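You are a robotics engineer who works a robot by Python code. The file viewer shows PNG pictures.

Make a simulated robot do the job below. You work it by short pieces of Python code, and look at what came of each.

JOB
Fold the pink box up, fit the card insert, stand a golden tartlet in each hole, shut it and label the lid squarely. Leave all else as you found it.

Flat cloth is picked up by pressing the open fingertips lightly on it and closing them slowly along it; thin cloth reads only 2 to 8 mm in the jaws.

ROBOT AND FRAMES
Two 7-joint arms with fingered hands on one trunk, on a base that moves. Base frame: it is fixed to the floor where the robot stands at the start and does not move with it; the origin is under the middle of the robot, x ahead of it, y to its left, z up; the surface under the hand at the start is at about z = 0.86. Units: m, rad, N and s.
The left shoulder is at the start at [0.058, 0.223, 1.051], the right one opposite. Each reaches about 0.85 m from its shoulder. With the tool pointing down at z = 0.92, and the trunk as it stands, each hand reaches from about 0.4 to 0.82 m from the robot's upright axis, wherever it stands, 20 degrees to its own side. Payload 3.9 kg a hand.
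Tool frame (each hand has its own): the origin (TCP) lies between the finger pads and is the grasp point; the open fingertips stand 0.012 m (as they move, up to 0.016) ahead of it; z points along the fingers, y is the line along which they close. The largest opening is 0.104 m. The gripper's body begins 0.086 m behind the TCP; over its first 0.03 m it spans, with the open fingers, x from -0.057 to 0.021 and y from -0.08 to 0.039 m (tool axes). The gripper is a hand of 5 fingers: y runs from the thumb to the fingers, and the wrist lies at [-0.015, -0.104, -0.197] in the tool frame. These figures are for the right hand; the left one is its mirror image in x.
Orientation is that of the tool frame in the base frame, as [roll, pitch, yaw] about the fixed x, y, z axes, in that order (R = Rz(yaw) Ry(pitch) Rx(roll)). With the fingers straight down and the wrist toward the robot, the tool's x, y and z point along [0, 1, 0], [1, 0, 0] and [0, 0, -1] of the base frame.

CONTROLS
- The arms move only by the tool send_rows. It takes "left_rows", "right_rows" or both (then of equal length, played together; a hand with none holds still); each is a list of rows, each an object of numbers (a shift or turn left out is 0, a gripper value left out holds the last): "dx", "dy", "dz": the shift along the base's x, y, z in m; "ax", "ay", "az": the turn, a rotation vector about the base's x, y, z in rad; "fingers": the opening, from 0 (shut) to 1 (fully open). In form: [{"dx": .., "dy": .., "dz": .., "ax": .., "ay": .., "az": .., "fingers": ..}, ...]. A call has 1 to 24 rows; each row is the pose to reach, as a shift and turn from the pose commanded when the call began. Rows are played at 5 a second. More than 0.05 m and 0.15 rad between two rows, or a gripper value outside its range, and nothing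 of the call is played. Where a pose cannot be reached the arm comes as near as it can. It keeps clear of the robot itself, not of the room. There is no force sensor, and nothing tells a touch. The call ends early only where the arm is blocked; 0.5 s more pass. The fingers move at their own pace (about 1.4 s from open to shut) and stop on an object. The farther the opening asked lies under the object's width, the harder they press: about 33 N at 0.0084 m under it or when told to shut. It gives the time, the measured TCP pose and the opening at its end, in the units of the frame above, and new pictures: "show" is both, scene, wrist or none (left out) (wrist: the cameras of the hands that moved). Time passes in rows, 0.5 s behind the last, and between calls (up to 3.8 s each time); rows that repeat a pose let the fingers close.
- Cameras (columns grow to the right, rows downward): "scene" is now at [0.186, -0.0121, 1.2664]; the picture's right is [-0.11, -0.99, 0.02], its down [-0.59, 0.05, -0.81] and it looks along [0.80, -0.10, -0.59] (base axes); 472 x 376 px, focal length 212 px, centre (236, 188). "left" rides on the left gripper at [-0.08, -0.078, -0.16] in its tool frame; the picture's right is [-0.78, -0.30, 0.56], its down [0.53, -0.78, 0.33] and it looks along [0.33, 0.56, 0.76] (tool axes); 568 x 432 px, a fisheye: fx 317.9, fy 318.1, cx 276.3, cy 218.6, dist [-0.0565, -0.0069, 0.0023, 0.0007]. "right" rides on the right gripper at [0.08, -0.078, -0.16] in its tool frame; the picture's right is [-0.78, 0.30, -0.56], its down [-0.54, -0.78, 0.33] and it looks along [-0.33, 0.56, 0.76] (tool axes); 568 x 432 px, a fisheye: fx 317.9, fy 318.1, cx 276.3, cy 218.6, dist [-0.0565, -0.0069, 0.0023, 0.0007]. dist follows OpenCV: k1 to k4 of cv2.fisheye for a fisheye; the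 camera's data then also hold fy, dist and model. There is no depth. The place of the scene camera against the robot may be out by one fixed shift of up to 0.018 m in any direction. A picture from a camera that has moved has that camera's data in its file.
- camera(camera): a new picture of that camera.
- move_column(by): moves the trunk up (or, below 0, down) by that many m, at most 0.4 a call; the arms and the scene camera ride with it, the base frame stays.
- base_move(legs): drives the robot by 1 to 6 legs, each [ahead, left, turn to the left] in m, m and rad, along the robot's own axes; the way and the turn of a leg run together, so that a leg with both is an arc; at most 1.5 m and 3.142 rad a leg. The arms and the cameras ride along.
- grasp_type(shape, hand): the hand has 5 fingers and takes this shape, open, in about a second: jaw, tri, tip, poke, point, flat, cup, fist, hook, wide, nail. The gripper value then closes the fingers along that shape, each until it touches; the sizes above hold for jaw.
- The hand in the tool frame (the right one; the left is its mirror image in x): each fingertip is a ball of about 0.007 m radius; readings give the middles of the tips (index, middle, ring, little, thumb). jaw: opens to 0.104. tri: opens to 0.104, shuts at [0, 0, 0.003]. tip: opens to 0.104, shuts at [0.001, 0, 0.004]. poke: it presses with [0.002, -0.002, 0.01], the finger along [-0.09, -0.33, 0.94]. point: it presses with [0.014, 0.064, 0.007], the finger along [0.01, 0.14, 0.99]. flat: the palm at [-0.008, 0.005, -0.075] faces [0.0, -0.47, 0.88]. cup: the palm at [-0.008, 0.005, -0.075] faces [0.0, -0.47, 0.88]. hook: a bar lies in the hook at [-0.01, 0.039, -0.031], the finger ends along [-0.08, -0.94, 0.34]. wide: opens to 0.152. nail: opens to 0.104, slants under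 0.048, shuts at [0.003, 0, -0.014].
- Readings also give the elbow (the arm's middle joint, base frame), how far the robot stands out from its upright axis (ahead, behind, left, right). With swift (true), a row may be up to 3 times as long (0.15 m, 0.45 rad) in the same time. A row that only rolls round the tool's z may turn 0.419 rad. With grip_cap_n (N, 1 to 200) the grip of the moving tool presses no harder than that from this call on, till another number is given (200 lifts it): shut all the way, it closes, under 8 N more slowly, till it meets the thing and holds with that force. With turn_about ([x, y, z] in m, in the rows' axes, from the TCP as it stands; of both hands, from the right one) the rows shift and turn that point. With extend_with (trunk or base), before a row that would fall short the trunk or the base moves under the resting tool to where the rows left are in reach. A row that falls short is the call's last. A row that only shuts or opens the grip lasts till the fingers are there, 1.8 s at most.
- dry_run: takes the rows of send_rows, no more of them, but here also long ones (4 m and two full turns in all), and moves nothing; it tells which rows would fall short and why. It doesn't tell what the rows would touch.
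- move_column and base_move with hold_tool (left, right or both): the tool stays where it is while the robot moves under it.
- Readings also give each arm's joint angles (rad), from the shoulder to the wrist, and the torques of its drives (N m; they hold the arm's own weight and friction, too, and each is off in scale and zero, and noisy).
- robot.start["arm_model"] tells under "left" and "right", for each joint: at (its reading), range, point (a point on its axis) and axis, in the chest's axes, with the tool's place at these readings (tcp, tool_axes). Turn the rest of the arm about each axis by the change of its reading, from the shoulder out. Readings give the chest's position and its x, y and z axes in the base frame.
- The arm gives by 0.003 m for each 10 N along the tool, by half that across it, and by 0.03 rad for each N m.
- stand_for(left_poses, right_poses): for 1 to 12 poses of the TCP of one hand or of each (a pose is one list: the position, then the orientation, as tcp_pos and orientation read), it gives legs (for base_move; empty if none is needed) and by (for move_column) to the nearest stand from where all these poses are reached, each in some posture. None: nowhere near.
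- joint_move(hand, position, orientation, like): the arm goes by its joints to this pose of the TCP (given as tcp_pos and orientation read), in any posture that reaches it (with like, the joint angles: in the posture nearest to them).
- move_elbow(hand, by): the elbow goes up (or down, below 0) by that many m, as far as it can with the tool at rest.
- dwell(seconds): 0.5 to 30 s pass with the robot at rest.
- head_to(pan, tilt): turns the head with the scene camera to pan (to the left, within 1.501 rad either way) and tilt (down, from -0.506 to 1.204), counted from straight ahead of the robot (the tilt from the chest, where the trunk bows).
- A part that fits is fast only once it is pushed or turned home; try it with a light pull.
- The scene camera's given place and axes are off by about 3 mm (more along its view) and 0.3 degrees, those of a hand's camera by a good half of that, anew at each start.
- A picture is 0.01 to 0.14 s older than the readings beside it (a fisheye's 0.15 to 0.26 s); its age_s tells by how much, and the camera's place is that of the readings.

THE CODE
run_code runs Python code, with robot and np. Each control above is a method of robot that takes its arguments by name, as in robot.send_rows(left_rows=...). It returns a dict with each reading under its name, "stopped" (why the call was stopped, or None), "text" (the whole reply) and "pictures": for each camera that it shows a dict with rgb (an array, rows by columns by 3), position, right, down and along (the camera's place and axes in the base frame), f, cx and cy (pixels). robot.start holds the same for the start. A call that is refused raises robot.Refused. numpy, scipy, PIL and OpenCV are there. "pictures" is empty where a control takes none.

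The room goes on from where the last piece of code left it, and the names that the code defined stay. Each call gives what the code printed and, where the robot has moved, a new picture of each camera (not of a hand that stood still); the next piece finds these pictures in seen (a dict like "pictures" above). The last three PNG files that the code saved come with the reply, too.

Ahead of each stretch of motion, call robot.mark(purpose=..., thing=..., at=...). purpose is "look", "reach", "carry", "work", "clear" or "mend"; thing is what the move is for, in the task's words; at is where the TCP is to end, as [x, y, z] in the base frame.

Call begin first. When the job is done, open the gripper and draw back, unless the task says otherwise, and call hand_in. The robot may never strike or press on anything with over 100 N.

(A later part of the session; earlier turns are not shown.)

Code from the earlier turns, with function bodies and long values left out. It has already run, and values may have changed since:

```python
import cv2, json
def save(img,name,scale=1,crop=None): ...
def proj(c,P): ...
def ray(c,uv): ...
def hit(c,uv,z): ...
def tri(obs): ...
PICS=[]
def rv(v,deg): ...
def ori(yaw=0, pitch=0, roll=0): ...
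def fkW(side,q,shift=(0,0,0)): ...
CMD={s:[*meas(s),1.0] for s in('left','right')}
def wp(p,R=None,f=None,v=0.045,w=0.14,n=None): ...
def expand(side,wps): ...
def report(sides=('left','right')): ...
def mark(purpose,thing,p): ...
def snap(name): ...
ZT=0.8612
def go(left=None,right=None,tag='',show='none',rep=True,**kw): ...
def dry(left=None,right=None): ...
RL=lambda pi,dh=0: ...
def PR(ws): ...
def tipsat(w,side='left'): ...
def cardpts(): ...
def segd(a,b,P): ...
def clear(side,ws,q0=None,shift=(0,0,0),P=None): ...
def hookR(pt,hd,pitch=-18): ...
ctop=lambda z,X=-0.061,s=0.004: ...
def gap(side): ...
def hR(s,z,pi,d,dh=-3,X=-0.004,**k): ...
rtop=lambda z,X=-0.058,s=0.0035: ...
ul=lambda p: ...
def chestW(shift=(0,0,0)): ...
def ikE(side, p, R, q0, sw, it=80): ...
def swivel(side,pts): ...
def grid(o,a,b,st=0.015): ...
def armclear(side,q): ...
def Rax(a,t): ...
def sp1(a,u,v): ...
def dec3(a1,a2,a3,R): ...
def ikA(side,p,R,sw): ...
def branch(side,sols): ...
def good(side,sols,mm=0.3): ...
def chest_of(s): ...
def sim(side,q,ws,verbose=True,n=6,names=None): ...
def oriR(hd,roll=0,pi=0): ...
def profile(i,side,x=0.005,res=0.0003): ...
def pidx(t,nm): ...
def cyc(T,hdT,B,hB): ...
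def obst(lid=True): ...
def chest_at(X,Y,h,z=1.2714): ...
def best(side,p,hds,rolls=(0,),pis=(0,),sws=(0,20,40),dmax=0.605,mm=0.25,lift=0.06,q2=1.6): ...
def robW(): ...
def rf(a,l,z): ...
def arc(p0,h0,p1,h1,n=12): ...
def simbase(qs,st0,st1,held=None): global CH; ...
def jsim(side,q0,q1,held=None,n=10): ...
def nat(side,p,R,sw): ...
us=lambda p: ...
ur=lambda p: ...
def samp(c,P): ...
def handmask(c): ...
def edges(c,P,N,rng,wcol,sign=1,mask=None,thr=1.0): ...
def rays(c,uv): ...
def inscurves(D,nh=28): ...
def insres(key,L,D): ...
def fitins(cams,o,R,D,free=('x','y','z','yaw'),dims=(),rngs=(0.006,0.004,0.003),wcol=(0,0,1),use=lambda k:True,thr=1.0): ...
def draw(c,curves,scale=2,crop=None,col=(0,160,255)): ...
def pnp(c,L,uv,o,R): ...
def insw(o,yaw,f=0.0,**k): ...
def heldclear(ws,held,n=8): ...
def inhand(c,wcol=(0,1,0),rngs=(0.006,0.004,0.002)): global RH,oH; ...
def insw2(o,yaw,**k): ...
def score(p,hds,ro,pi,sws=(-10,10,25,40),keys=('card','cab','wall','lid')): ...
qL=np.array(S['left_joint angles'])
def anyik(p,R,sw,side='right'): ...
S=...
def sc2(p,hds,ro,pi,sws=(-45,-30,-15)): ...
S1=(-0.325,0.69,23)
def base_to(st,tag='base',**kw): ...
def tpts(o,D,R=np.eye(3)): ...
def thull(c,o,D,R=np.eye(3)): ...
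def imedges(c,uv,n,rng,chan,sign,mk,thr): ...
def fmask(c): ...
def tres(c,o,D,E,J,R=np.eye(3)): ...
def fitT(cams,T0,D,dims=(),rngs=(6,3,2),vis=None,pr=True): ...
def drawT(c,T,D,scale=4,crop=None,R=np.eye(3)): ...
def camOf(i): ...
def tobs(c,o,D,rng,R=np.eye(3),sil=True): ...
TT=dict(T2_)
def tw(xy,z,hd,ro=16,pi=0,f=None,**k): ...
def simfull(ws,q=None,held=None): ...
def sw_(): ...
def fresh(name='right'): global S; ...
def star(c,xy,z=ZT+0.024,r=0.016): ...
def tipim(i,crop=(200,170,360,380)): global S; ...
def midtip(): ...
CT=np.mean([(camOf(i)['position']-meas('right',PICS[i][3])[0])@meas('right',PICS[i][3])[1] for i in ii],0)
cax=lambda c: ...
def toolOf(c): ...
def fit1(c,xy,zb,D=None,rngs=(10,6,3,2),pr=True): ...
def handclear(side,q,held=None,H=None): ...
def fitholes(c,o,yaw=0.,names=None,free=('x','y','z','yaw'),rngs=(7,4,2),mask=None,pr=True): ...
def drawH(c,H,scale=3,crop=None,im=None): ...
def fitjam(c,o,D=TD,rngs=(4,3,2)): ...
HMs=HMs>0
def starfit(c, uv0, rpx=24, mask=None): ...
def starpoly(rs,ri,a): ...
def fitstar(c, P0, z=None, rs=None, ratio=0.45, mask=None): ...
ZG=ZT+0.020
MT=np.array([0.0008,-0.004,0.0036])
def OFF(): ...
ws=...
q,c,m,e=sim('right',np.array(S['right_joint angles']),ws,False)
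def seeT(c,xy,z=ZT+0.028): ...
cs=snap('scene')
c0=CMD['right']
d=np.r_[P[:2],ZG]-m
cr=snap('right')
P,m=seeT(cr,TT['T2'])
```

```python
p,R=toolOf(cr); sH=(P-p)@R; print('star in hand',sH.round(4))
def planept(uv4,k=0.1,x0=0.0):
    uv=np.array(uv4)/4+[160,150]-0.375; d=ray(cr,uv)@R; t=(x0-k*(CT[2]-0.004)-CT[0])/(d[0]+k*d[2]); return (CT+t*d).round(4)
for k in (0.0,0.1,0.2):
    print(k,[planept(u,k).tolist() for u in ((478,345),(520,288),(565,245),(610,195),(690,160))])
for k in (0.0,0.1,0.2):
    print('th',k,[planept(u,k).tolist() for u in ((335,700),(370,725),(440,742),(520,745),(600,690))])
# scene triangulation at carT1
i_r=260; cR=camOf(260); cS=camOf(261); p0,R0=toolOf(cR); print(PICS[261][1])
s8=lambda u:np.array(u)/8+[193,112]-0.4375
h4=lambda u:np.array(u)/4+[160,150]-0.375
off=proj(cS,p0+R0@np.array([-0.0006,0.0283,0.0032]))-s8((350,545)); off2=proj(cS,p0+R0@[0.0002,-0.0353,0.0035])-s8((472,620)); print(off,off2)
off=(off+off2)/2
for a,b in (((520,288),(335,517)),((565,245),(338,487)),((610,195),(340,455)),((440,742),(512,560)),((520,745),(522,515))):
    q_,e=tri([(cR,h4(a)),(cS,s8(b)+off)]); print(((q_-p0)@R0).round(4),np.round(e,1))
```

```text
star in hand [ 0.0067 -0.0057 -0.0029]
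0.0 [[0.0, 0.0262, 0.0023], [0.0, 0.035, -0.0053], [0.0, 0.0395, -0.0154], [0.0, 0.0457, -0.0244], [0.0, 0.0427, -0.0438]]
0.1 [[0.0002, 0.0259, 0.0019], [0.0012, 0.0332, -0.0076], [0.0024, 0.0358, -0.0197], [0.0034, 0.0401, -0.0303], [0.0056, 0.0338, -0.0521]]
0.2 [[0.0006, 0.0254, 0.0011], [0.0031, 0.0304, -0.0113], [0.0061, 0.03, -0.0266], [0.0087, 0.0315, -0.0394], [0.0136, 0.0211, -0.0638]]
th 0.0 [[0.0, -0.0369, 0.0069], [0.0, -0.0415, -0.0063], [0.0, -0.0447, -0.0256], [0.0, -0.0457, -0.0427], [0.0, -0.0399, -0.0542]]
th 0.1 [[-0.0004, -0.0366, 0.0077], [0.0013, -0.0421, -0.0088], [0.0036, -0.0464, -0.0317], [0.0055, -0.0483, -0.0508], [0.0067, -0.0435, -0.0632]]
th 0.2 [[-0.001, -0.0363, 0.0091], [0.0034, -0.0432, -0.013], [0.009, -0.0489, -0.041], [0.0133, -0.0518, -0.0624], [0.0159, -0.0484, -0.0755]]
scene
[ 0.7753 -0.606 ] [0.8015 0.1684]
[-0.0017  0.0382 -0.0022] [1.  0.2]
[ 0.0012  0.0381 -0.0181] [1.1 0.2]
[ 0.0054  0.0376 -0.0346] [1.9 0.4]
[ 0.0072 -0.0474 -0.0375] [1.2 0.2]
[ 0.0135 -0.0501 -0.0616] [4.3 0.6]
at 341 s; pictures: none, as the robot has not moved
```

```python
print([planept(u,0.0,-0.008).tolist() for u in ((690,290),(628,305),(650,370),(592,455))])
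for a,b in (((650,370),(408,465)),((628,305),(378,472)),((592,455),(420,490))):
    q_,e=tri([(cR,h4(a)),(cS,s8(b)+off)]); print(((q_-p0)@R0).round(4),np.round(e,1))
def sw2(xy,zm,hd,ro,f=None,pi=0,**k):
    # star over xy, tips' middle at height zm
    R=ori(hd,pi,ro); p=np.r_[np.array(xy[:2])-(R@sH)[:2],zm-(R@MT)[2]]; return wp(p+OFF(),R,f,**k)
def OFF(): return np.array([0.001,0.002,-0.003])
IC=np.array([0.1433,0.2593]); HO={n:np.r_[IC+[sx*0.0377,sy*0.0715]] for n,(sx,sy) in dict(FL=(-1,1),FM=(-1,0),FR=(-1,-1),BL=(1,1),BM=(1,0),BR=(1,-1)).items()}
c0=CMD['right']
ws=[wp(c0[0]+[0.002,0,0.045],c0[1],n=2),tw([0.315,0.615],0.945,52,18),tw([0.16,0.505],0.97,30,18),tw([0.13,0.385],0.97,5,18),tw([0.14,0.29],0.955,-35,18),sw2(HO['BM'],ZT+0.055,-55,18),sw2(HO['BM'],ZT+0.025,-55,18)]
q=simfull(ws); dry(right=ws); print(len(expand('right',ws[:-1])))
```

```text
[[-0.008, 0.0255, -0.0402], [-0.008, 0.0287, -0.0256], [-0.008, 0.0132, -0.0356], [-0.008, 0.0016, -0.0273]]
[-0.006   0.0126 -0.0393] [3.2 0.6]
[-0.0054  0.0258 -0.0299] [0.9 0.2]
[-0.0045  0.0018 -0.0332] [6.3 1.1]
   0 e0.000 m0.74 sw-6 d0.59 {'card': 0.04, 'cab': 0.18, 'wall': 0.216, 'lid': 0.091} [ 1.2  0.6 -1.4  0.8  2.  -0.9 -0.5] el [0.08 0.44 1.18]
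        hand {'card': 0.073}
   0 e0.000 m0.86 sw-2 d0.56 {'card': 0.04, 'cab': 0.164, 'wall': 0.216, 'lid': 0.042} [ 1.2  0.9 -1.4  1.1  2.  -0.9 -0.5] el [0.06 0.35 1.19]
        hand {'card': 0.086}
   0 e0.000 m0.52 sw15 d0.38 {'card': 0.059, 'cab': 0.169, 'wall': 0.248, 'lid': 0.027} [ 1.1  1.6 -1.5  2.   1.5 -0.5  0.4] el [-0.09  0.19  1.27]
        hand {'card': 0.081, 'lid': 0.045}
   0 e0.000 m0.41 sw26 d0.35 {'card': 0.166, 'cab': 0.272, 'wall': 0.405, 'lid': 0.047} [ 1.1  1.9 -1.7  2.1  1.1 -0.3  0.9] el [-0.18  0.17  1.31]
        hand {'lid': 0.023}
   0 e0.000 m0.39 sw19 d0.34 {'card': 0.243, 'cab': 0.314, 'wall': 0.455, 'lid': 0.094} [ 1.5  2.  -2.   2.1  0.6 -0.7  1.8] el [-0.22  0.16  1.28]
        hand {'lid': 0.047}
   0 e0.000 m0.36 sw22 d0.39 {'card': 0.269, 'cab': 0.301, 'wall': 0.42, 'lid': 0.062} [ 1.6  1.8 -2.2  1.9  0.5 -0.9  2.2] el [-0.16  0.17  1.26]
        hand {'lid': 0.02}
   0 e0.000 m0.33 sw29 d0.40 {'card': 0.277, 'cab': 0.304, 'wall': 0.42, 'lid': 0.059} [ 1.5  1.7 -2.2  1.9  0.4 -0.9  2.3] el [-0.14  0.17  1.26]
        hand {'lid': 0.018}
right every row is in reach
22
at 341 s; pictures: scene
```

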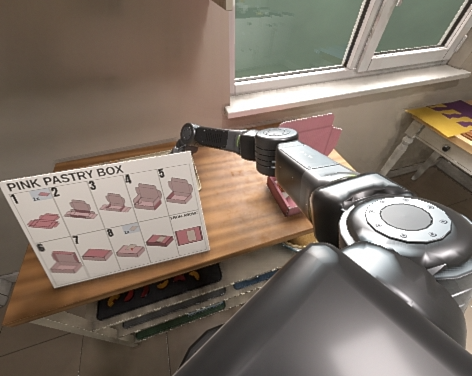

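```python
mark('carry','golden tartlet',ws[-1]['p'])
r=go(right=ws[:-1],tag='hovBM'); print('sw',sw_(),S['right_fingertips'])
cr=snap('right')
HM=np.zeros((432,568),np.uint8)
cv2.fillPoly(HM,[np.array([(209,275),(216,245),(238,226),(268,226),(280,205),(305,180),(335,165),(345,152),(385,152),(568,270),(568,432),(420,432),(412,392),(385,365),(372,328),(325,350),(305,363),(280,357),(240,350),(230,335),(228,314),(213,298)])],1); HM=HM>0
oI,yI,HH=fitholes(cr,np.r_[IC,ZT+0.011],0.,names=('FL','FM','FR','BM','BR'))
p,R=toolOf(cr); Ps,r_,m_,n=fitstar(cr,p+R@sH,z=(p+R@sH)[2],mask=HMs); print('star',Ps-[0,0,ZT],(Ps-p)@R,m_,'to hole',HH['BM']-Ps,'mid',p+R@MT-[0,0,ZT])
save(np.hstack([drawH(cr,{},3,(130,150,400,432)),drawH(cr,HH,3,(130,150,400,432))]),'a.png')
```

```text
hovBM rows 22 t 346.2
right tcp [0.1807 0.2508 0.9197] meas-cmd mm [-0.1 -2.7  3.3] rot deg [-0.   0.2  0.3] w 0.0473 q [1.662, 1.847, -2.222, 1.951, 0.478, -0.923, 2.119] elbow [-0.17  0.17  1.25]
   tips [[0.1985, 0.2271, 0.9157], [0.1585, 0.2383, 0.9693], [0.1419, 0.2308, 0.9711], [0.1317, 0.223, 0.9723], [0.1618, 0.279, 0.917]]
sw 19.555518173729048 [[-0.0004, 0.0296, 0.004], [-0.0089, -0.0027, -0.055], [-0.0253, -0.0062, -0.0622], [-0.0372, -0.0058, -0.0673], [0.0, -0.034, 0.0029]]
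insert [0.145  0.2622 0.0124] yaw 0.2 {'FL': 23, 'FM': 34, 'FR': 11, 'BM': 16} mad 0.28
star [0.1794 0.2623 0.0631] [ 0.0074 -0.0094 -0.0026] 0.7494490282208823 to hole [ 0.0033 -0.     -0.0507] mid [0.1789 0.2554 0.0551]
at 346 s; pictures: scene, right, a.png
```

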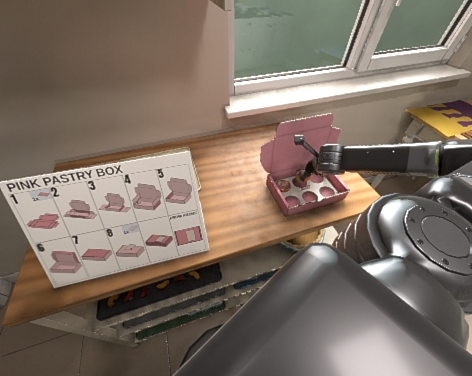

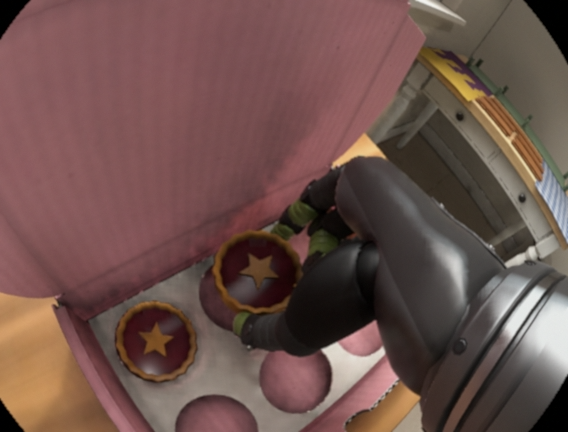

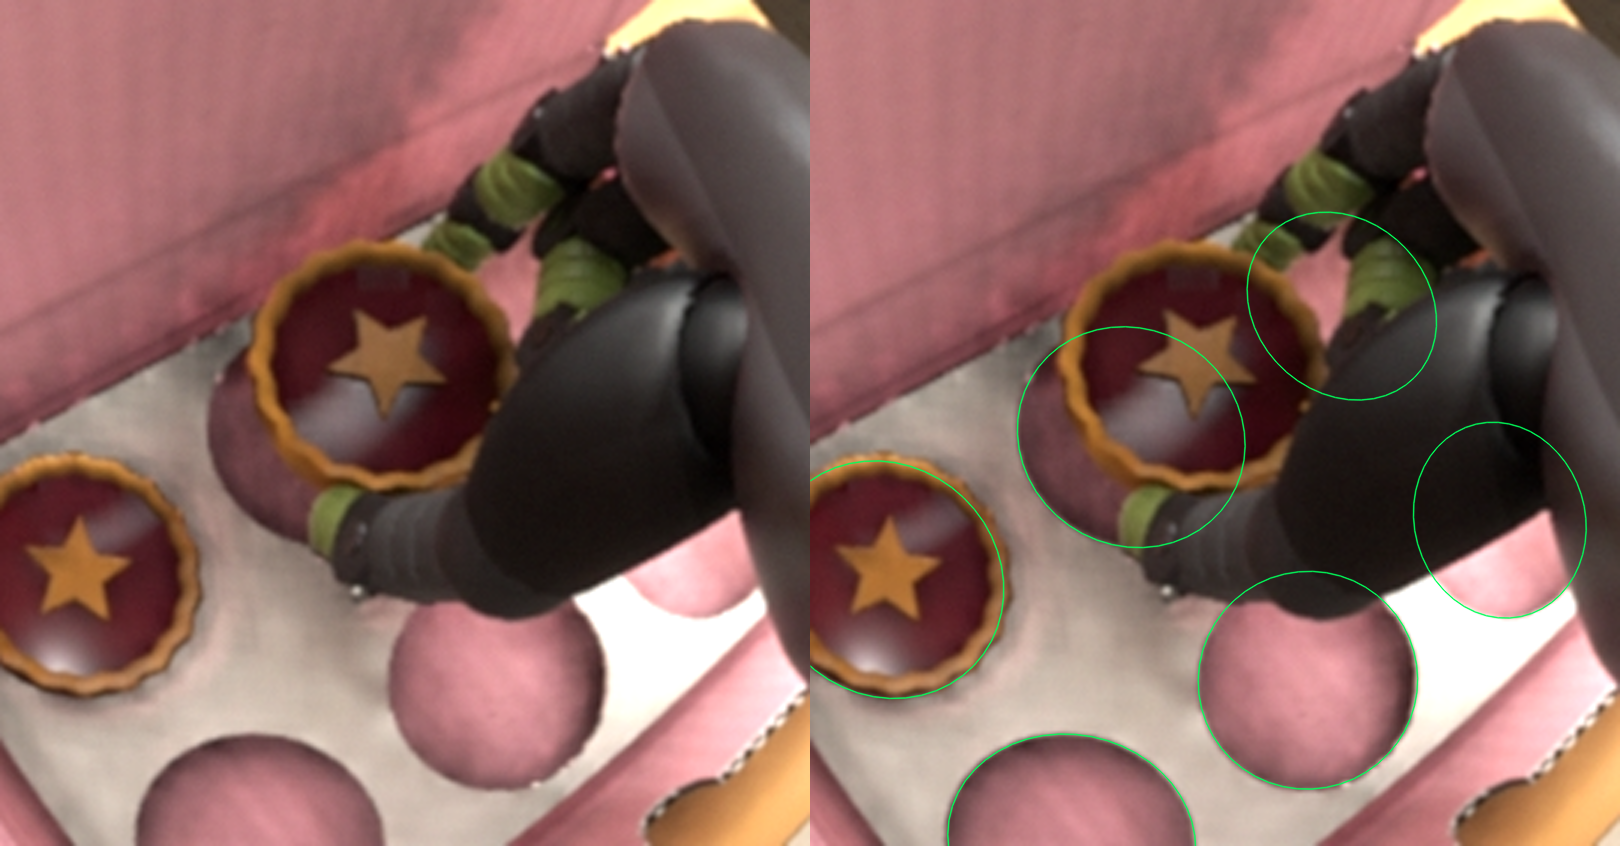

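```python
c266=camOf(266); o266=np.array([0.1434,0.2593,ZT+0.0096])
P1,r1,m1,n1=fitstar(cr,HH['BL']+[0,0,0.014],z=HH['BL'][2]+0.014); print(P1-HH['BL'],m1)
c2=dict(c266); c2['position']=np.array(c266['position'])+(oI-o266)
q_,e=tri([(cr,proj(cr,P1)),(c2,np.array([1243-800,1310-880])/8+[244-55,300-55]-0.44)]); print('T1 star rel hole',q_-HH['BL'],e)
Ps=hit(cr,[259.0,269.7],(p+R@sH)[2]); print((Ps-p)@R,'to hole',HH['BM']-Ps)
```

```text
[-0.0009 -0.002   0.014 ] 0.11885896573974095
T1 star rel hole [-0.0004 -0.002   0.0122] [0.35068643781603476, 0.3054698229808297]
[ 0.0073 -0.005  -0.0027] to hole [ 0.0009  0.0037 -0.0507]
at 346 s; pictures: none, as the robot has not moved
```

```python
c0=CMD['right']; d=np.array([0.0009,0.0035,-0.0305])
r=go(right=[wp(c0[0]+d*[1,1,0.45],n=1),wp(c0[0]+d,n=2)],tag='inBM'); print(S['right_joint torques'])
cr=snap('right')
oI,yI,HH=fitholes(cr,oI,yI,names=('FL','FM','FR','BM'))
p,R=toolOf(cr); Ps=p+R@np.array([0.0073,-0.005,-0.0027]); print('to hole',HH['BM']-Ps,'mid',p+R@MT-[0,0,ZT],proj(cr,Ps))
save(np.hstack([drawH(cr,{},4,(170,180,380,400)),drawH(cr,HH,4,(170,180,380,400))]),'a.png')
```

```text
inBM rows 3 t 347.2
right tcp [0.1808 0.2544 0.8893] meas-cmd mm [-0.9 -2.6  3.4] rot deg [-0.   0.2  0.3] w 0.0473 q [1.522, 1.742, -2.234, 1.892, 0.382, -0.859, 2.32] elbow [-0.14  0.17  1.27]
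   tips [[0.1986, 0.2308, 0.8853], [0.1586, 0.2419, 0.9389], [0.1421, 0.2345, 0.9407], [0.1318, 0.2267, 0.9419], [0.1629, 0.2834, 0.8876]]
[4.84, 1.2, 5.87, -0.46, -0.43, -0.32, 0.0]
insert [0.1446 0.2602 0.0117] yaw 0.5 {'FL': 21, 'FM': 33, 'FR': 4} mad 0.20
to hole [-0.0014 -0.0012 -0.0208] mid [0.1808 0.2585 0.0244] [259.029  269.7137]
at 347 s; pictures: scene, right, a.png
```

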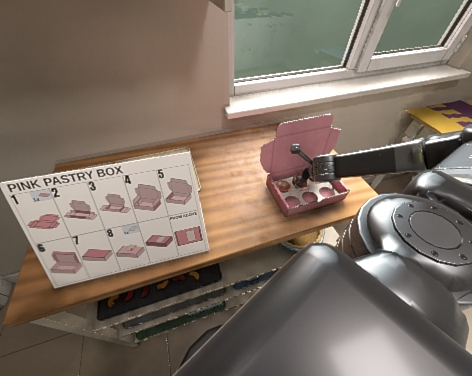

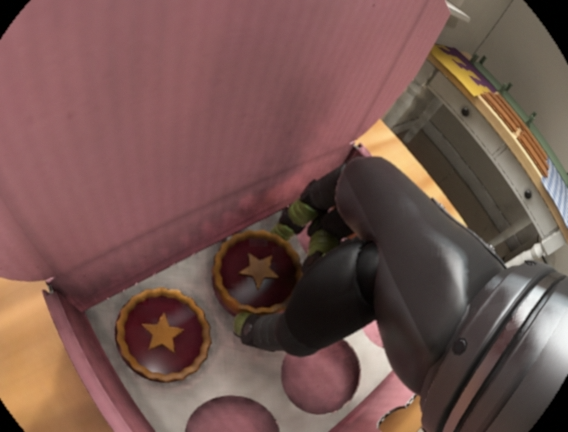

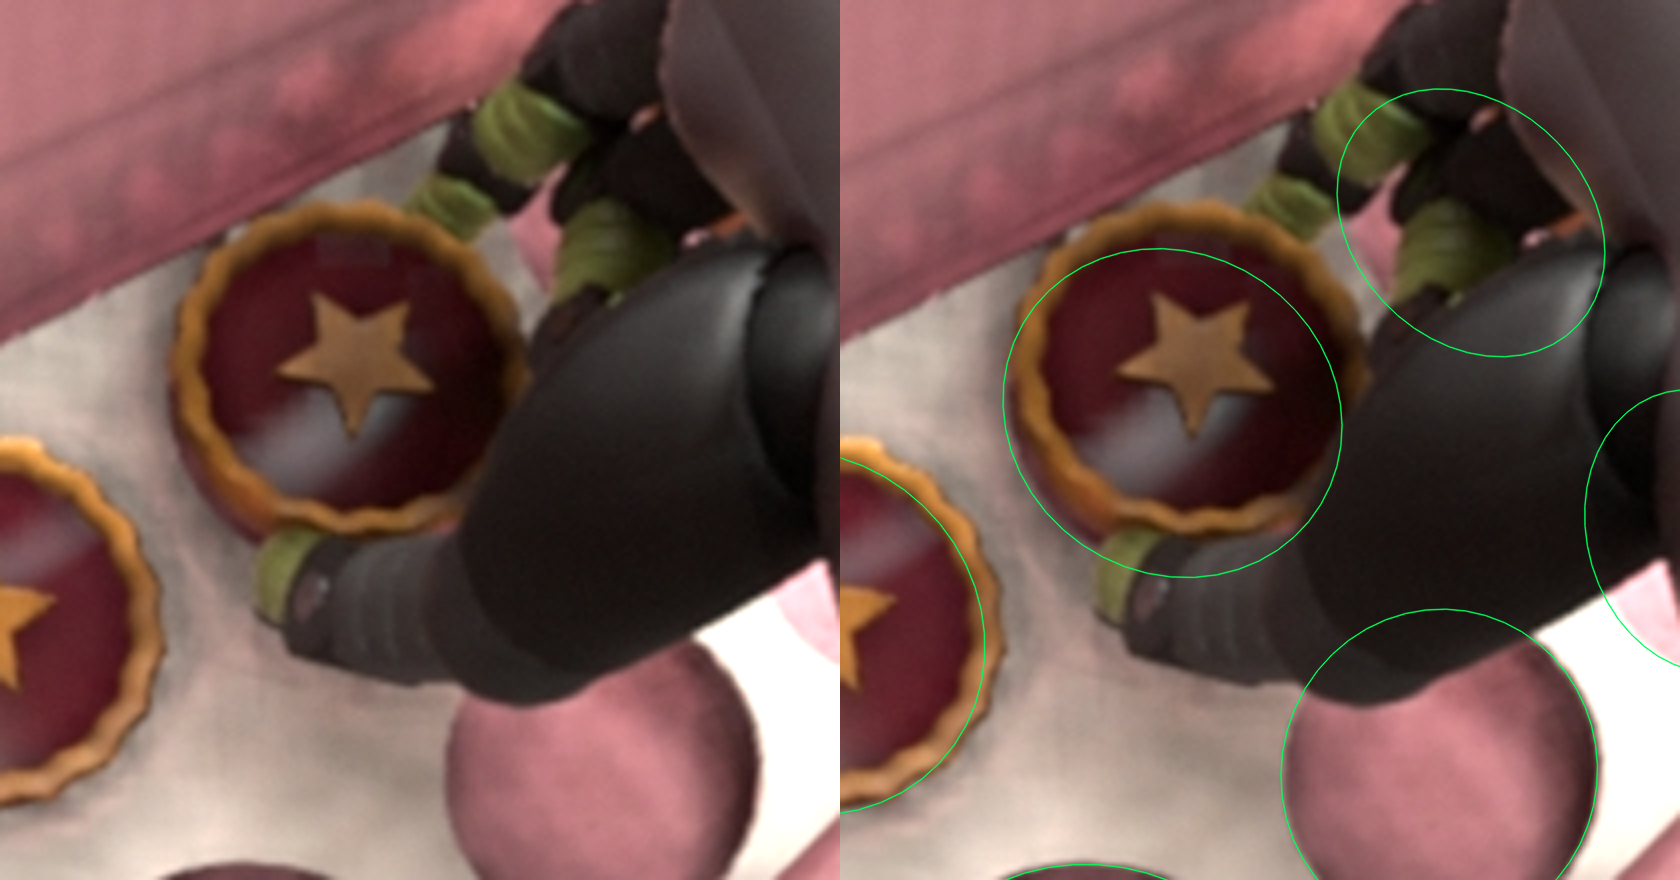

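```python
qn=np.array(S['right_joint angles']); sH0=sH.copy()
def simq(q,ws):
    q,c,m,e=sim('right',q,ws,False); return q,c,m,e
c0=CMD['right']
wsA=[wp(c0[0]+[0,0,0.045],c0[1]),tw([0.14,0.29],0.96,-35,18),tw([0.06,0.33],0.985,5,18)]
for Pn in ([0.08,0.34],[0.07,0.36],[0.09,0.37]):
  wsA[-1]=tw(Pn,0.985,10,18)
  qA,c,m,e=simq(qn,wsA); print(Pn,c,round(m,2))
  for st in [(-0.32,0.66,40),(-0.32,0.64,44),(-0.32,0.62,48)]:
    sb=simbase({'left':qL,'right':qA},S1,st); CH=chest_at(*st); pe=fkW('right',qA)[0]
    print('  ',st,{k:v for k,v in sb.items() if v<0.08 and k!='Xmax'},pe.round(3))
    if Pn==[0.08,0.34]:
      for hd,ro in ((60,20),(65,22)):
        w1=[tw([0.315,0.60],0.95,55,ro),tw([0.32,0.72],0.935,hd,ro),tw(TT['T3'],ZG+0.04,hd,ro),tw(TT['T3'],ZG,hd,ro)]
        q1,c1,m1,e1=simq(qA,w1)
        w2=w1[::-1][1:]+[tw([0.15,0.49],0.97,45,ro),tw([0.11,0.38],0.96,45,ro),tw(HO['FL'],ZT+0.06,45,ro),tw(HO['FL'],ZT+0.025,45,ro)]
        q2,c2,m2,e2=simq(q1,w2); print('       ',hd,ro,c1,'m%.2f e%.3f'%(m1,e1),'|',c2,'m%.2f e%.3f'%(m2,e2),q2.round(1))
    CH=None
```

```text
[0.08, 0.34] {'card': 0.268, 'cab': 0.289, 'wall': 0.419, 'lid': 0.062} 0.35
   (-0.32, 0.66, 40) {'rarmlid': 0.027, 'rhandlid': -0.002} [0.178 0.448 0.98 ]
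        60 20 {'card': 0.056, 'cab': 0.07, 'wall': 0.185, 'lid': -0.009} m0.00 e0.189 | {'card': 0.056, 'cab': 0.065, 'wall': 0.186, 'lid': 0.007} m0.00 e0.132 [ 0.4  1.9 -1.8  1.7  0.6  0.7  1. ]
        65 22 {'card': 0.07, 'cab': 0.055, 'wall': 0.177, 'lid': -0.01} m0.00 e0.210 | {'card': 0.07, 'cab': 0.049, 'wall': 0.178, 'lid': 0.002} m0.00 e0.155 [ 0.3  1.9 -1.7  1.7  0.7  0.8  1. ]
   (-0.32, 0.64, 44) {'rarmlid': 0.01, 'rhandlid': -0.004} [0.191 0.463 0.98 ]
        60 20 {'card': 0.053, 'cab': 0.077, 'wall': 0.191, 'lid': -0.01} m0.00 e0.176 | {'card': 0.053, 'cab': 0.071, 'wall': 0.191, 'lid': 0.007} m0.00 e0.117 [ 0.5  2.  -2.   1.8  0.7  0.7  0.9]
        65 22 {'card': 0.066, 'cab': 0.062, 'wall': 0.181, 'lid': -0.01} m0.00 e0.195 | {'card': 0.066, 'cab': 0.055, 'wall': 0.181, 'lid': 0.002} m0.00 e0.139 [ 0.4  1.9 -1.9  1.7  0.7  0.7  0.9]
   (-0.32, 0.62, 48) {'rarmlid': -0.002, 'rhandlid': -0.006} [0.202 0.479 0.98 ]
        60 20 {'card': 0.053, 'cab': 0.079, 'wall': 0.193, 'lid': -0.006} m0.00 e0.164 | {'card': 0.053, 'cab': 0.076, 'wall': 0.192, 'lid': 0.007} m0.00 e0.102 [ 0.7  2.  -2.1  1.8  0.7  0.7  0.8]
        65 22 {'card': 0.063, 'cab': 0.067, 'wall': 0.183, 'lid': -0.007} m0.00 e0.184 | {'card': 0.063, 'cab': 0.063, 'wall': 0.183, 'lid': 0.002} m0.00 e0.125 [ 0.5  2.  -2.   1.8  0.8  0.7  0.8]
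[0.07, 0.36] {'card': 0.268, 'cab': 0.289, 'wall': 0.419, 'lid': 0.062} 0.33
   (-0.32, 0.66, 40) {'rarmlid': 0.042, 'rhandlid': 0.013} [0.162 0.464 0.98 ]
   (-0.32, 0.64, 44) {'rarmlid': 0.027, 'rhandlid': 0.008} [0.175 0.478 0.98 ]
   (-0.32, 0.62, 48) {'rarmlid': 0.018, 'rhandlid': 0.008} [0.185 0.493 0.98 ]
[0.09, 0.37] {'card': 0.268, 'cab': 0.289, 'wall': 0.419, 'lid': 0.062} 0.35
   (-0.32, 0.66, 40) {'rarmlid': 0.028, 'rhandlid': 0.007} [0.178 0.48  0.98 ]
   (-0.32, 0.64, 44) {'rarmlid': 0.018, 'rhandlid': 0.004} [0.19  0.495 0.98 ]
   (-0.32, 0.62, 48) {'rarmlid': 0.016, 'rhandlid': 0.003} [0.199 0.511 0.98 ]
at 347 s; pictures: none, as the robot has not moved
```

```python
wsA=[wp(c0[0]+[0,0,0.045],c0[1]),tw([0.14,0.29],0.955,-35,18),tw([0.13,0.385],0.965,5,16),tw([0.16,0.505],0.97,30,18),tw([0.30,0.565],0.945,42,20)]
qA,c,m,e=sim('right',qn,wsA,True)
for st in [(-0.32,0.68,36),(-0.32,0.66,40),(-0.32,0.64,44),(-0.32,0.62,48)]:
    sb=simbase({'left':qL,'right':qA},S1,st); CH=chest_at(*st); pe,Re=fkW('right',qA)[:2]
    print('  ',st,{k:v for k,v in sb.items() if v<0.08 and k!='Xmax'},pe.round(3))
    for hd,ro in ((55,20),(60,20),(65,22),(60,26)):
        w1=[tw(TT['T3'],ZG+0.04,hd,ro),tw(TT['T3'],ZG,hd,ro)]
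        q1,c1,m1,e1=simq(qA,w1); print('       ',hd,ro,c1,'m%.2f e%.3f'%(m1,e1),q1.round(1))
    CH=None
```

```text
0 e0.000 m0.35 sw21 d0.38 {'card': 0.274, 'cab': 0.289, 'wall': 0.419, 'lid': 0.062} [ 1.5  1.8 -2.1  2.   0.5 -0.9  2.2] el [-0.16  0.17  1.27]
   1 e0.000 m0.41 sw20 d0.35 {'card': 0.268, 'cab': 0.292, 'wall': 0.43, 'lid': 0.074} [ 1.5  2.  -2.   2.1  0.5 -0.7  1.8] el [-0.22  0.16  1.28]
   2 e0.000 m0.39 sw26 d0.35 {'card': 0.232, 'cab': 0.317, 'wall': 0.451, 'lid': 0.09} [ 1.1  1.9 -1.7  2.1  1.  -0.4  1. ] el [-0.18  0.17  1.31]
   3 e0.000 m0.42 sw15 d0.38 {'card': 0.146, 'cab': 0.258, 'wall': 0.395, 'lid': 0.045} [ 1.1  1.6 -1.5  2.   1.5 -0.5  0.4] el [-0.09  0.19  1.27]
   4 e0.000 m0.63 sw2 d0.54 {'card': 0.089, 'cab': 0.175, 'wall': 0.241, 'lid': 0.011} [ 1.1  1.1 -1.4  1.2  2.  -0.8 -0.3] el [0.02 0.3  1.2 ]
   (-0.32, 0.68, 36) {'rarmcard': 0.049, 'rarmlid': 0.01} [0.325 0.705 0.939]
        55 20 {'card': 0.023, 'cab': 0.173, 'wall': 0.21, 'lid': 0.074} m0.91 e0.000 [ 1.1  0.8 -1.4  1.   1.9 -0.7 -0.3]
        60 20 {'card': 0.025, 'cab': 0.172, 'wall': 0.209, 'lid': 0.074} m0.90 e0.000 [ 1.1  0.7 -1.4  0.9  2.  -0.7 -0.4]
        65 22 {'card': 0.022, 'cab': 0.173, 'wall': 0.202, 'lid': 0.073} m0.77 e0.000 [ 1.1  0.7 -1.3  0.8  2.  -0.9 -0.6]
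        60 26 {'card': 0.029, 'cab': 0.173, 'wall': 0.202, 'lid': 0.072} m0.78 e0.000 [ 1.1  0.7 -1.3  0.8  2.1 -0.8 -0.5]
   (-0.32, 0.66, 40) {'rarmcard': 0.048, 'rarmlid': 0.01} [0.321 0.73  0.939]
        55 20 {'card': 0.03, 'cab': 0.17, 'wall': 0.21, 'lid': 0.07} m0.91 e0.000 [ 1.1  0.8 -1.4  1.1  1.9 -0.6 -0.2]
        60 20 {'card': 0.032, 'cab': 0.17, 'wall': 0.209, 'lid': 0.07} m0.90 e0.000 [ 1.1  0.8 -1.4  1.   1.9 -0.7 -0.4]
        65 22 {'card': 0.032, 'cab': 0.17, 'wall': 0.202, 'lid': 0.07} m0.82 e0.000 [ 1.1  0.7 -1.3  0.9  2.  -0.8 -0.6]
        60 26 {'card': 0.038, 'cab': 0.17, 'wall': 0.202, 'lid': 0.069} m0.78 e0.000 [ 1.   0.8 -1.3  0.9  2.1 -0.8 -0.5]
   (-0.32, 0.64, 44) {'rarmcard': 0.047, 'rarmlid': 0.01} [0.315 0.754 0.939]
        55 20 {'card': 0.035, 'cab': 0.168, 'wall': 0.212, 'lid': 0.067} m0.91 e0.000 [ 1.1  0.9 -1.4  1.1  1.9 -0.6 -0.1]
        60 20 {'card': 0.038, 'cab': 0.167, 'wall': 0.211, 'lid': 0.067} m0.90 e0.000 [ 1.1  0.9 -1.4  1.   1.9 -0.7 -0.3]
        65 22 {'card': 0.04, 'cab': 0.167, 'wall': 0.202, 'lid': 0.067} m0.82 e0.000 [ 1.1  0.8 -1.3  0.9  2.  -0.8 -0.5]
        60 26 {'card': 0.047, 'cab': 0.168, 'wall': 0.202, 'lid': 0.067} m0.78 e0.000 [ 1.   0.8 -1.3  0.9  2.1 -0.7 -0.4]
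   (-0.32, 0.62, 48) {'rarmcard': 0.041, 'rarmlid': 0.01, 'rhandcard': 0.073} [0.305 0.778 0.939]
        55 20 {'card': 0.036, 'cab': 0.165, 'wall': 0.213, 'lid': 0.062} m0.91 e0.000 [ 1.1  0.9 -1.4  1.2  1.8 -0.5 -0.1]
        60 20 {'card': 0.04, 'cab': 0.165, 'wall': 0.211, 'lid': 0.062} m0.90 e0.000 [ 1.1  0.9 -1.4  1.1  1.9 -0.6 -0.3]
        65 22 {'card': 0.043, 'cab': 0.165, 'wall': 0.202, 'lid': 0.062} m0.81 e0.000 [ 1.   0.9 -1.3  1.   2.1 -0.7 -0.5]
        60 26 {'card': 0.044, 'cab': 0.166, 'wall': 0.202, 'lid': 0.061} m0.77 e0.000 [ 1.   0.9 -1.3  1.   2.1 -0.7 -0.4]
at 347 s; pictures: none, as the robot has not moved
```

```python
c0=CMD['right']; p1=c0[0]+[-0.001,-0.001,-0.003]
r=go(right=[wp(p1,n=1)],tag='inBM2')
def OFF(): return np.array([0.002,0.002,-0.0035])
mark('clear','golden tartlet',p1+[0,0,0.045])
r=go(right=[wp(p1,f=0.53,n=1),wp(p1+[0,0,0.012],n=1),wp(p1+[-0.002,0,0.048],n=1)],tag='relBM')
cr=snap('right'); oI,yI,HH=fitholes(cr,oI,yI,names=('FL','FM','FR'),free=('x','y','z'),mask=HMs)
save(np.hstack([drawH(cr,{},3,(130,170,400,432)),drawH(cr,HH,3,(130,170,400,432))]),'a.png')
```

```text
inBM2 rows 1 t 347.8
right tcp [0.1804 0.2546 0.8895] meas-cmd mm [-0.3 -1.4  6.6] rot deg [-0.1 -0.1  0.3] w 0.0473 q [1.52, 1.738, -2.239, 1.888, 0.374, -0.853, 2.332] elbow [-0.14  0.17  1.27]
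   tips [[0.1982, 0.2309, 0.8856], [0.158, 0.2422, 0.939], [0.1414, 0.2347, 0.9408], [0.1311, 0.227, 0.9419], [0.1632, 0.2837, 0.8871]]
relBM rows 3 t 349.6
right tcp [0.1763 0.2543 0.9341] meas-cmd mm [-2.4 -1.7  3.2] rot deg [-0.  -0.   0.3] w 0.0561 q [1.524, 1.847, -2.077, 1.986, 0.504, -0.937, 2.129] elbow [-0.17  0.17  1.27]
   tips [[0.1972, 0.2278, 0.9302], [0.155, 0.2441, 0.9773], [0.1384, 0.2363, 0.9811], [0.1268, 0.2299, 0.9842], [0.1566, 0.2842, 0.9316]]
insert [0.143  0.2606 0.0121] yaw 0.5 {'FL': 26, 'FM': 32, 'FR': 12} mad 0.22
at 350 s; pictures: scene, right, a.png
```

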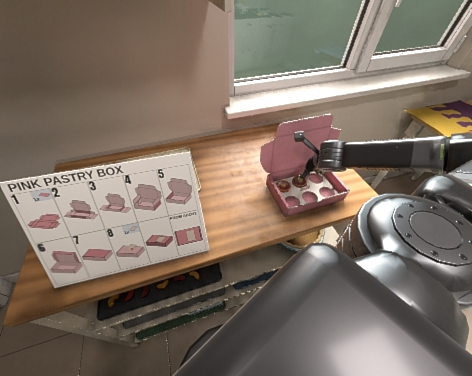

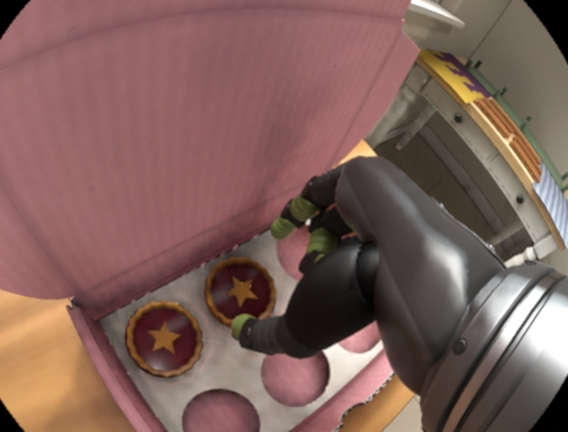

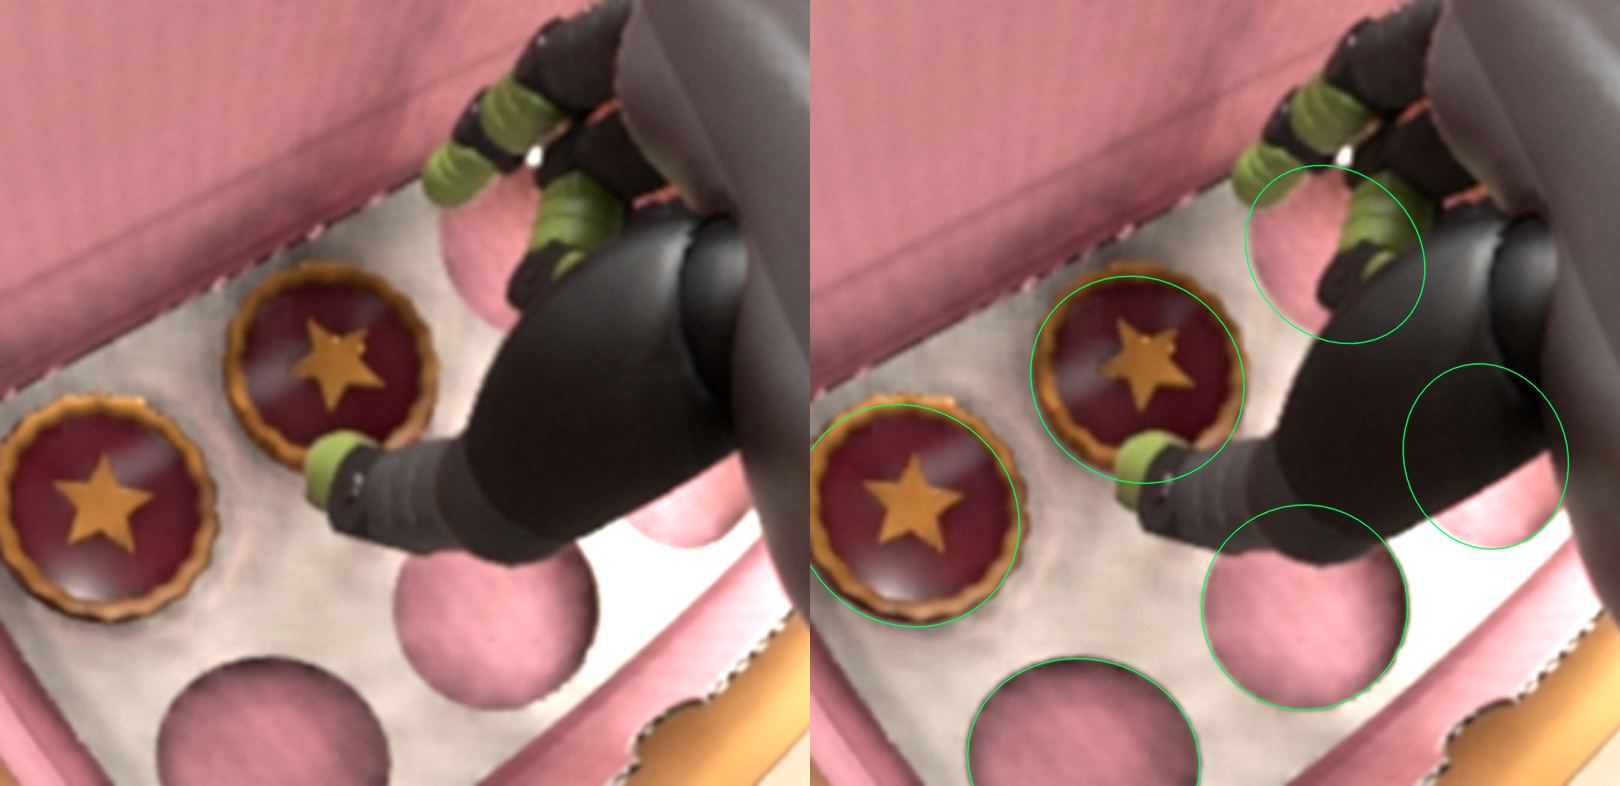

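```python
S3=(-0.32,0.65,41)
ws=[tw([0.14,0.29],0.955,-35,18,f=0.55),tw([0.13,0.385],0.965,5,16,f=0.6),tw([0.16,0.51],0.965,30,18,f=0.68),tw([0.305,0.60],0.945,42,20)]
qA,c,m,e=simq(np.array(S['right_joint angles']),ws); print(c,m,e)
sb=simbase({'left':qL,'right':qA},S1,S3); print(sb); assert min(c.values())>0.02 and e<0.002
mark('reach','golden tartlet',np.r_[TT['T3'],ZG])
r=go(right=ws,tag='backT3'); qA=np.array(S['right_joint angles']); print('sw',sw_())
(x,y),h=robW(); sb=simbase({'left':qL,'right':qA},(x,y,h),S3); print(sb)
if min(v for k,v in sb.items() if k!='Xmax')>0.02:
    base_to(S3,'toS3'); report(['right']); cr=snap('right'); P,m=seeT(cr,TT['T3']); save(cr,'a.png',2)
```

```text
{'card': 0.061, 'cab': 0.174, 'wall': 0.235, 'lid': 0.024} 0.3966017653033349 8.184240130059279e-05
{'rarmcard': 0.044, 'rarmlid': 0.03, 'rhandcard': 0.083, 'Xmax': np.float64(-0.32)}
backT3 rows 16 t 354.1
right tcp [0.31   0.6016 0.9465] meas-cmd mm [-1.3 -1.6  1.9] rot deg [-0.  -0.1  0.3] w 0.0706 q [1.072, 0.997, -1.248, 1.241, 1.843, -0.803, -0.234] elbow [0.04 0.31 1.19]
   tips [[0.3404, 0.6315, 0.9431], [0.3233, 0.5807, 0.9875], [0.3334, 0.5653, 0.9902], [0.3413, 0.5551, 0.9924], [0.2775, 0.5732, 0.9437]]
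sw -3.6407915379050286
{'rarmcard': 0.039, 'rarmlid': 0.032, 'rhandcard': 0.082, 'rhandlid': 0.149, 'Xmax': np.float64(-0.32)}
robot [-0.3167  0.6452] 40.79357726045055
right tcp [0.3159 0.7582 0.9467] meas-cmd mm [-0.8 -1.9  1.9] rot deg [-0.  -0.1  0.3] w 0.0706 q [1.073, 0.995, -1.25, 1.239, 1.843, -0.805, -0.236] elbow [0.14 0.4  1.19]
   tips [[0.3358, 0.7958, 0.9432], [0.3351, 0.7423, 0.9877], [0.3494, 0.7307, 0.9903], [0.3601, 0.7234, 0.9926], [0.2937, 0.7211, 0.944]]
star [0.307  0.8113 0.028 ] rs 13.60 d 0.263 mad 0.19 n 40 mid [0.3115 0.7552 0.081 ]
at 356 s; pictures: scene, right, left, a.png
```

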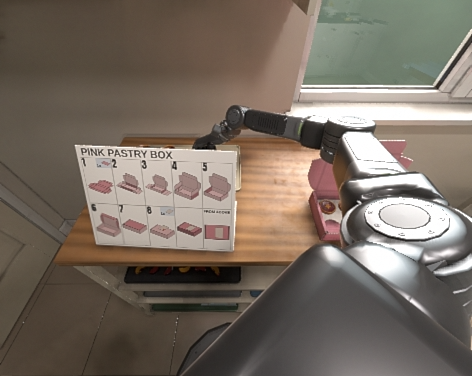

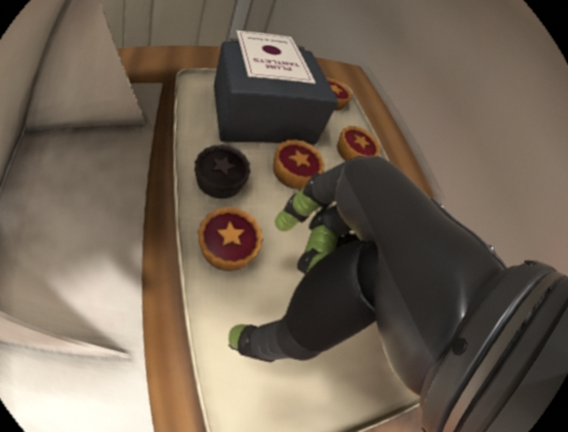

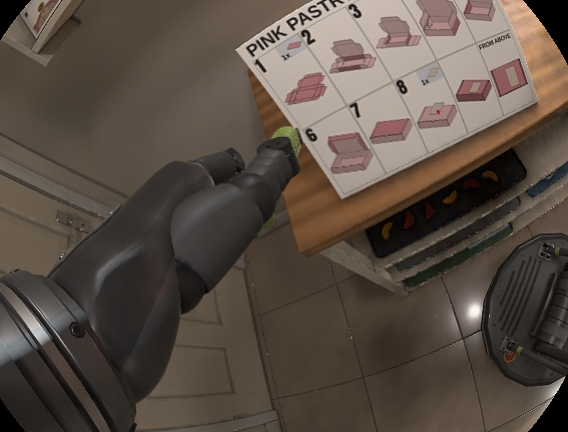

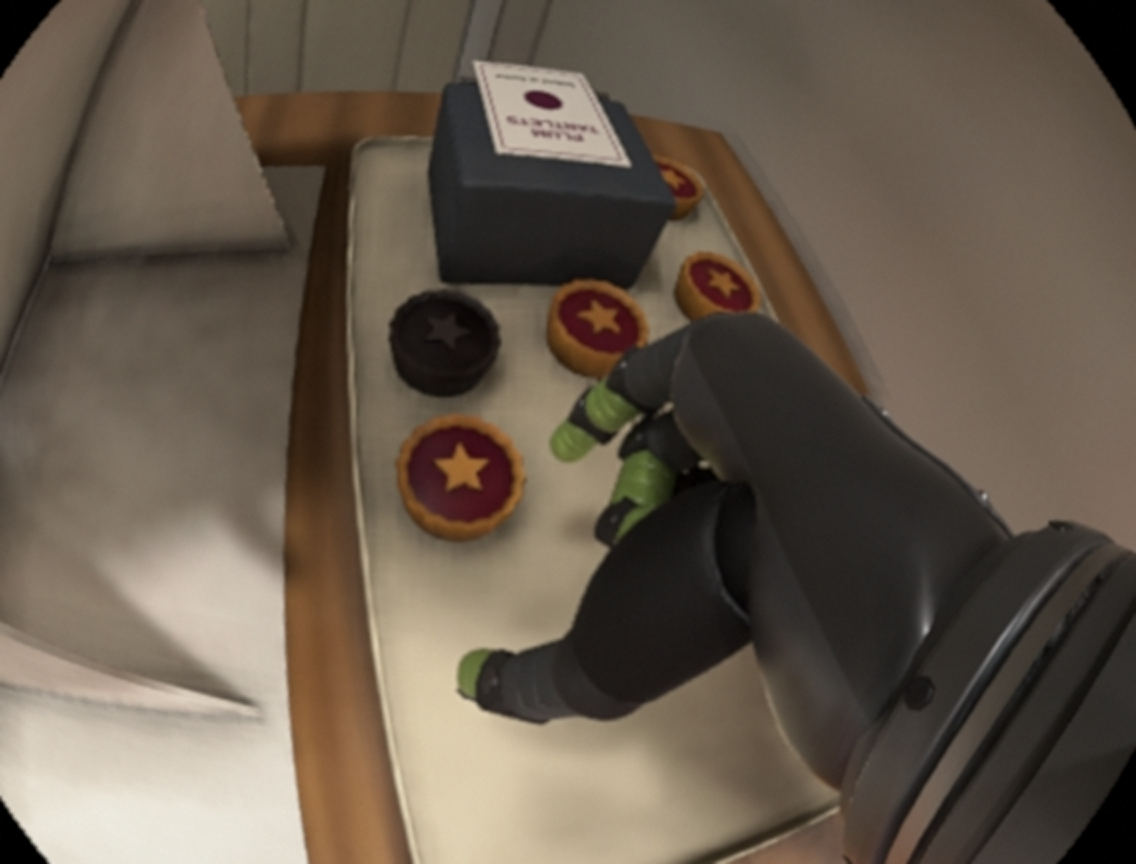

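```python
TT['T3']=P[:2].copy()
def OFF(): return np.array([0.000,0.002,-0.003])
ws=[tw(TT['T3']+[0,-0.004],ZG+0.032,57,20),tw(TT['T3'],ZG+0.012,57,20,n=1),tw(TT['T3'],ZG,57,20,n=1)]
print(simq(np.array(S['right_joint angles']),ws)[1:])
r=go(right=ws,tag='atT3'); cr=snap('right'); P,m=seeT(cr,TT['T3']); d=np.r_[P[:2],ZG]-m; print(d,d@rv([0,0,1],57))
save(cr,'a.png',2)
```

```text
({'card': 0.03, 'cab': 0.166, 'wall': 0.215, 'lid': 0.069}, np.float64(1.0026592223193078), np.float64(0.0001589597838237865))
atT3 rows 4 t 357.6
right tcp [0.309  0.8117 0.8833] meas-cmd mm [-1.8 -3.8  2. ] rot deg [-0.1 -0.2  0.4] w 0.0706 q [1.012, 0.806, -1.265, 1.08, 1.759, -0.686, -0.195] elbow [0.14 0.45 1.15]
   tips [[0.3306, 0.8485, 0.8798], [0.3272, 0.7951, 0.9244], [0.341, 0.7828, 0.9271], [0.3513, 0.775, 0.9294], [0.2851, 0.7757, 0.8805]]
star [0.3083 0.8102 0.028 ] rs 13.47 d 0.189 mad 0.14 n 40 mid [0.305  0.8091 0.0197]
[0.0033 0.0011 0.0003] [ 0.0027 -0.0021  0.0003]
at 358 s; pictures: scene, right, a.png
```

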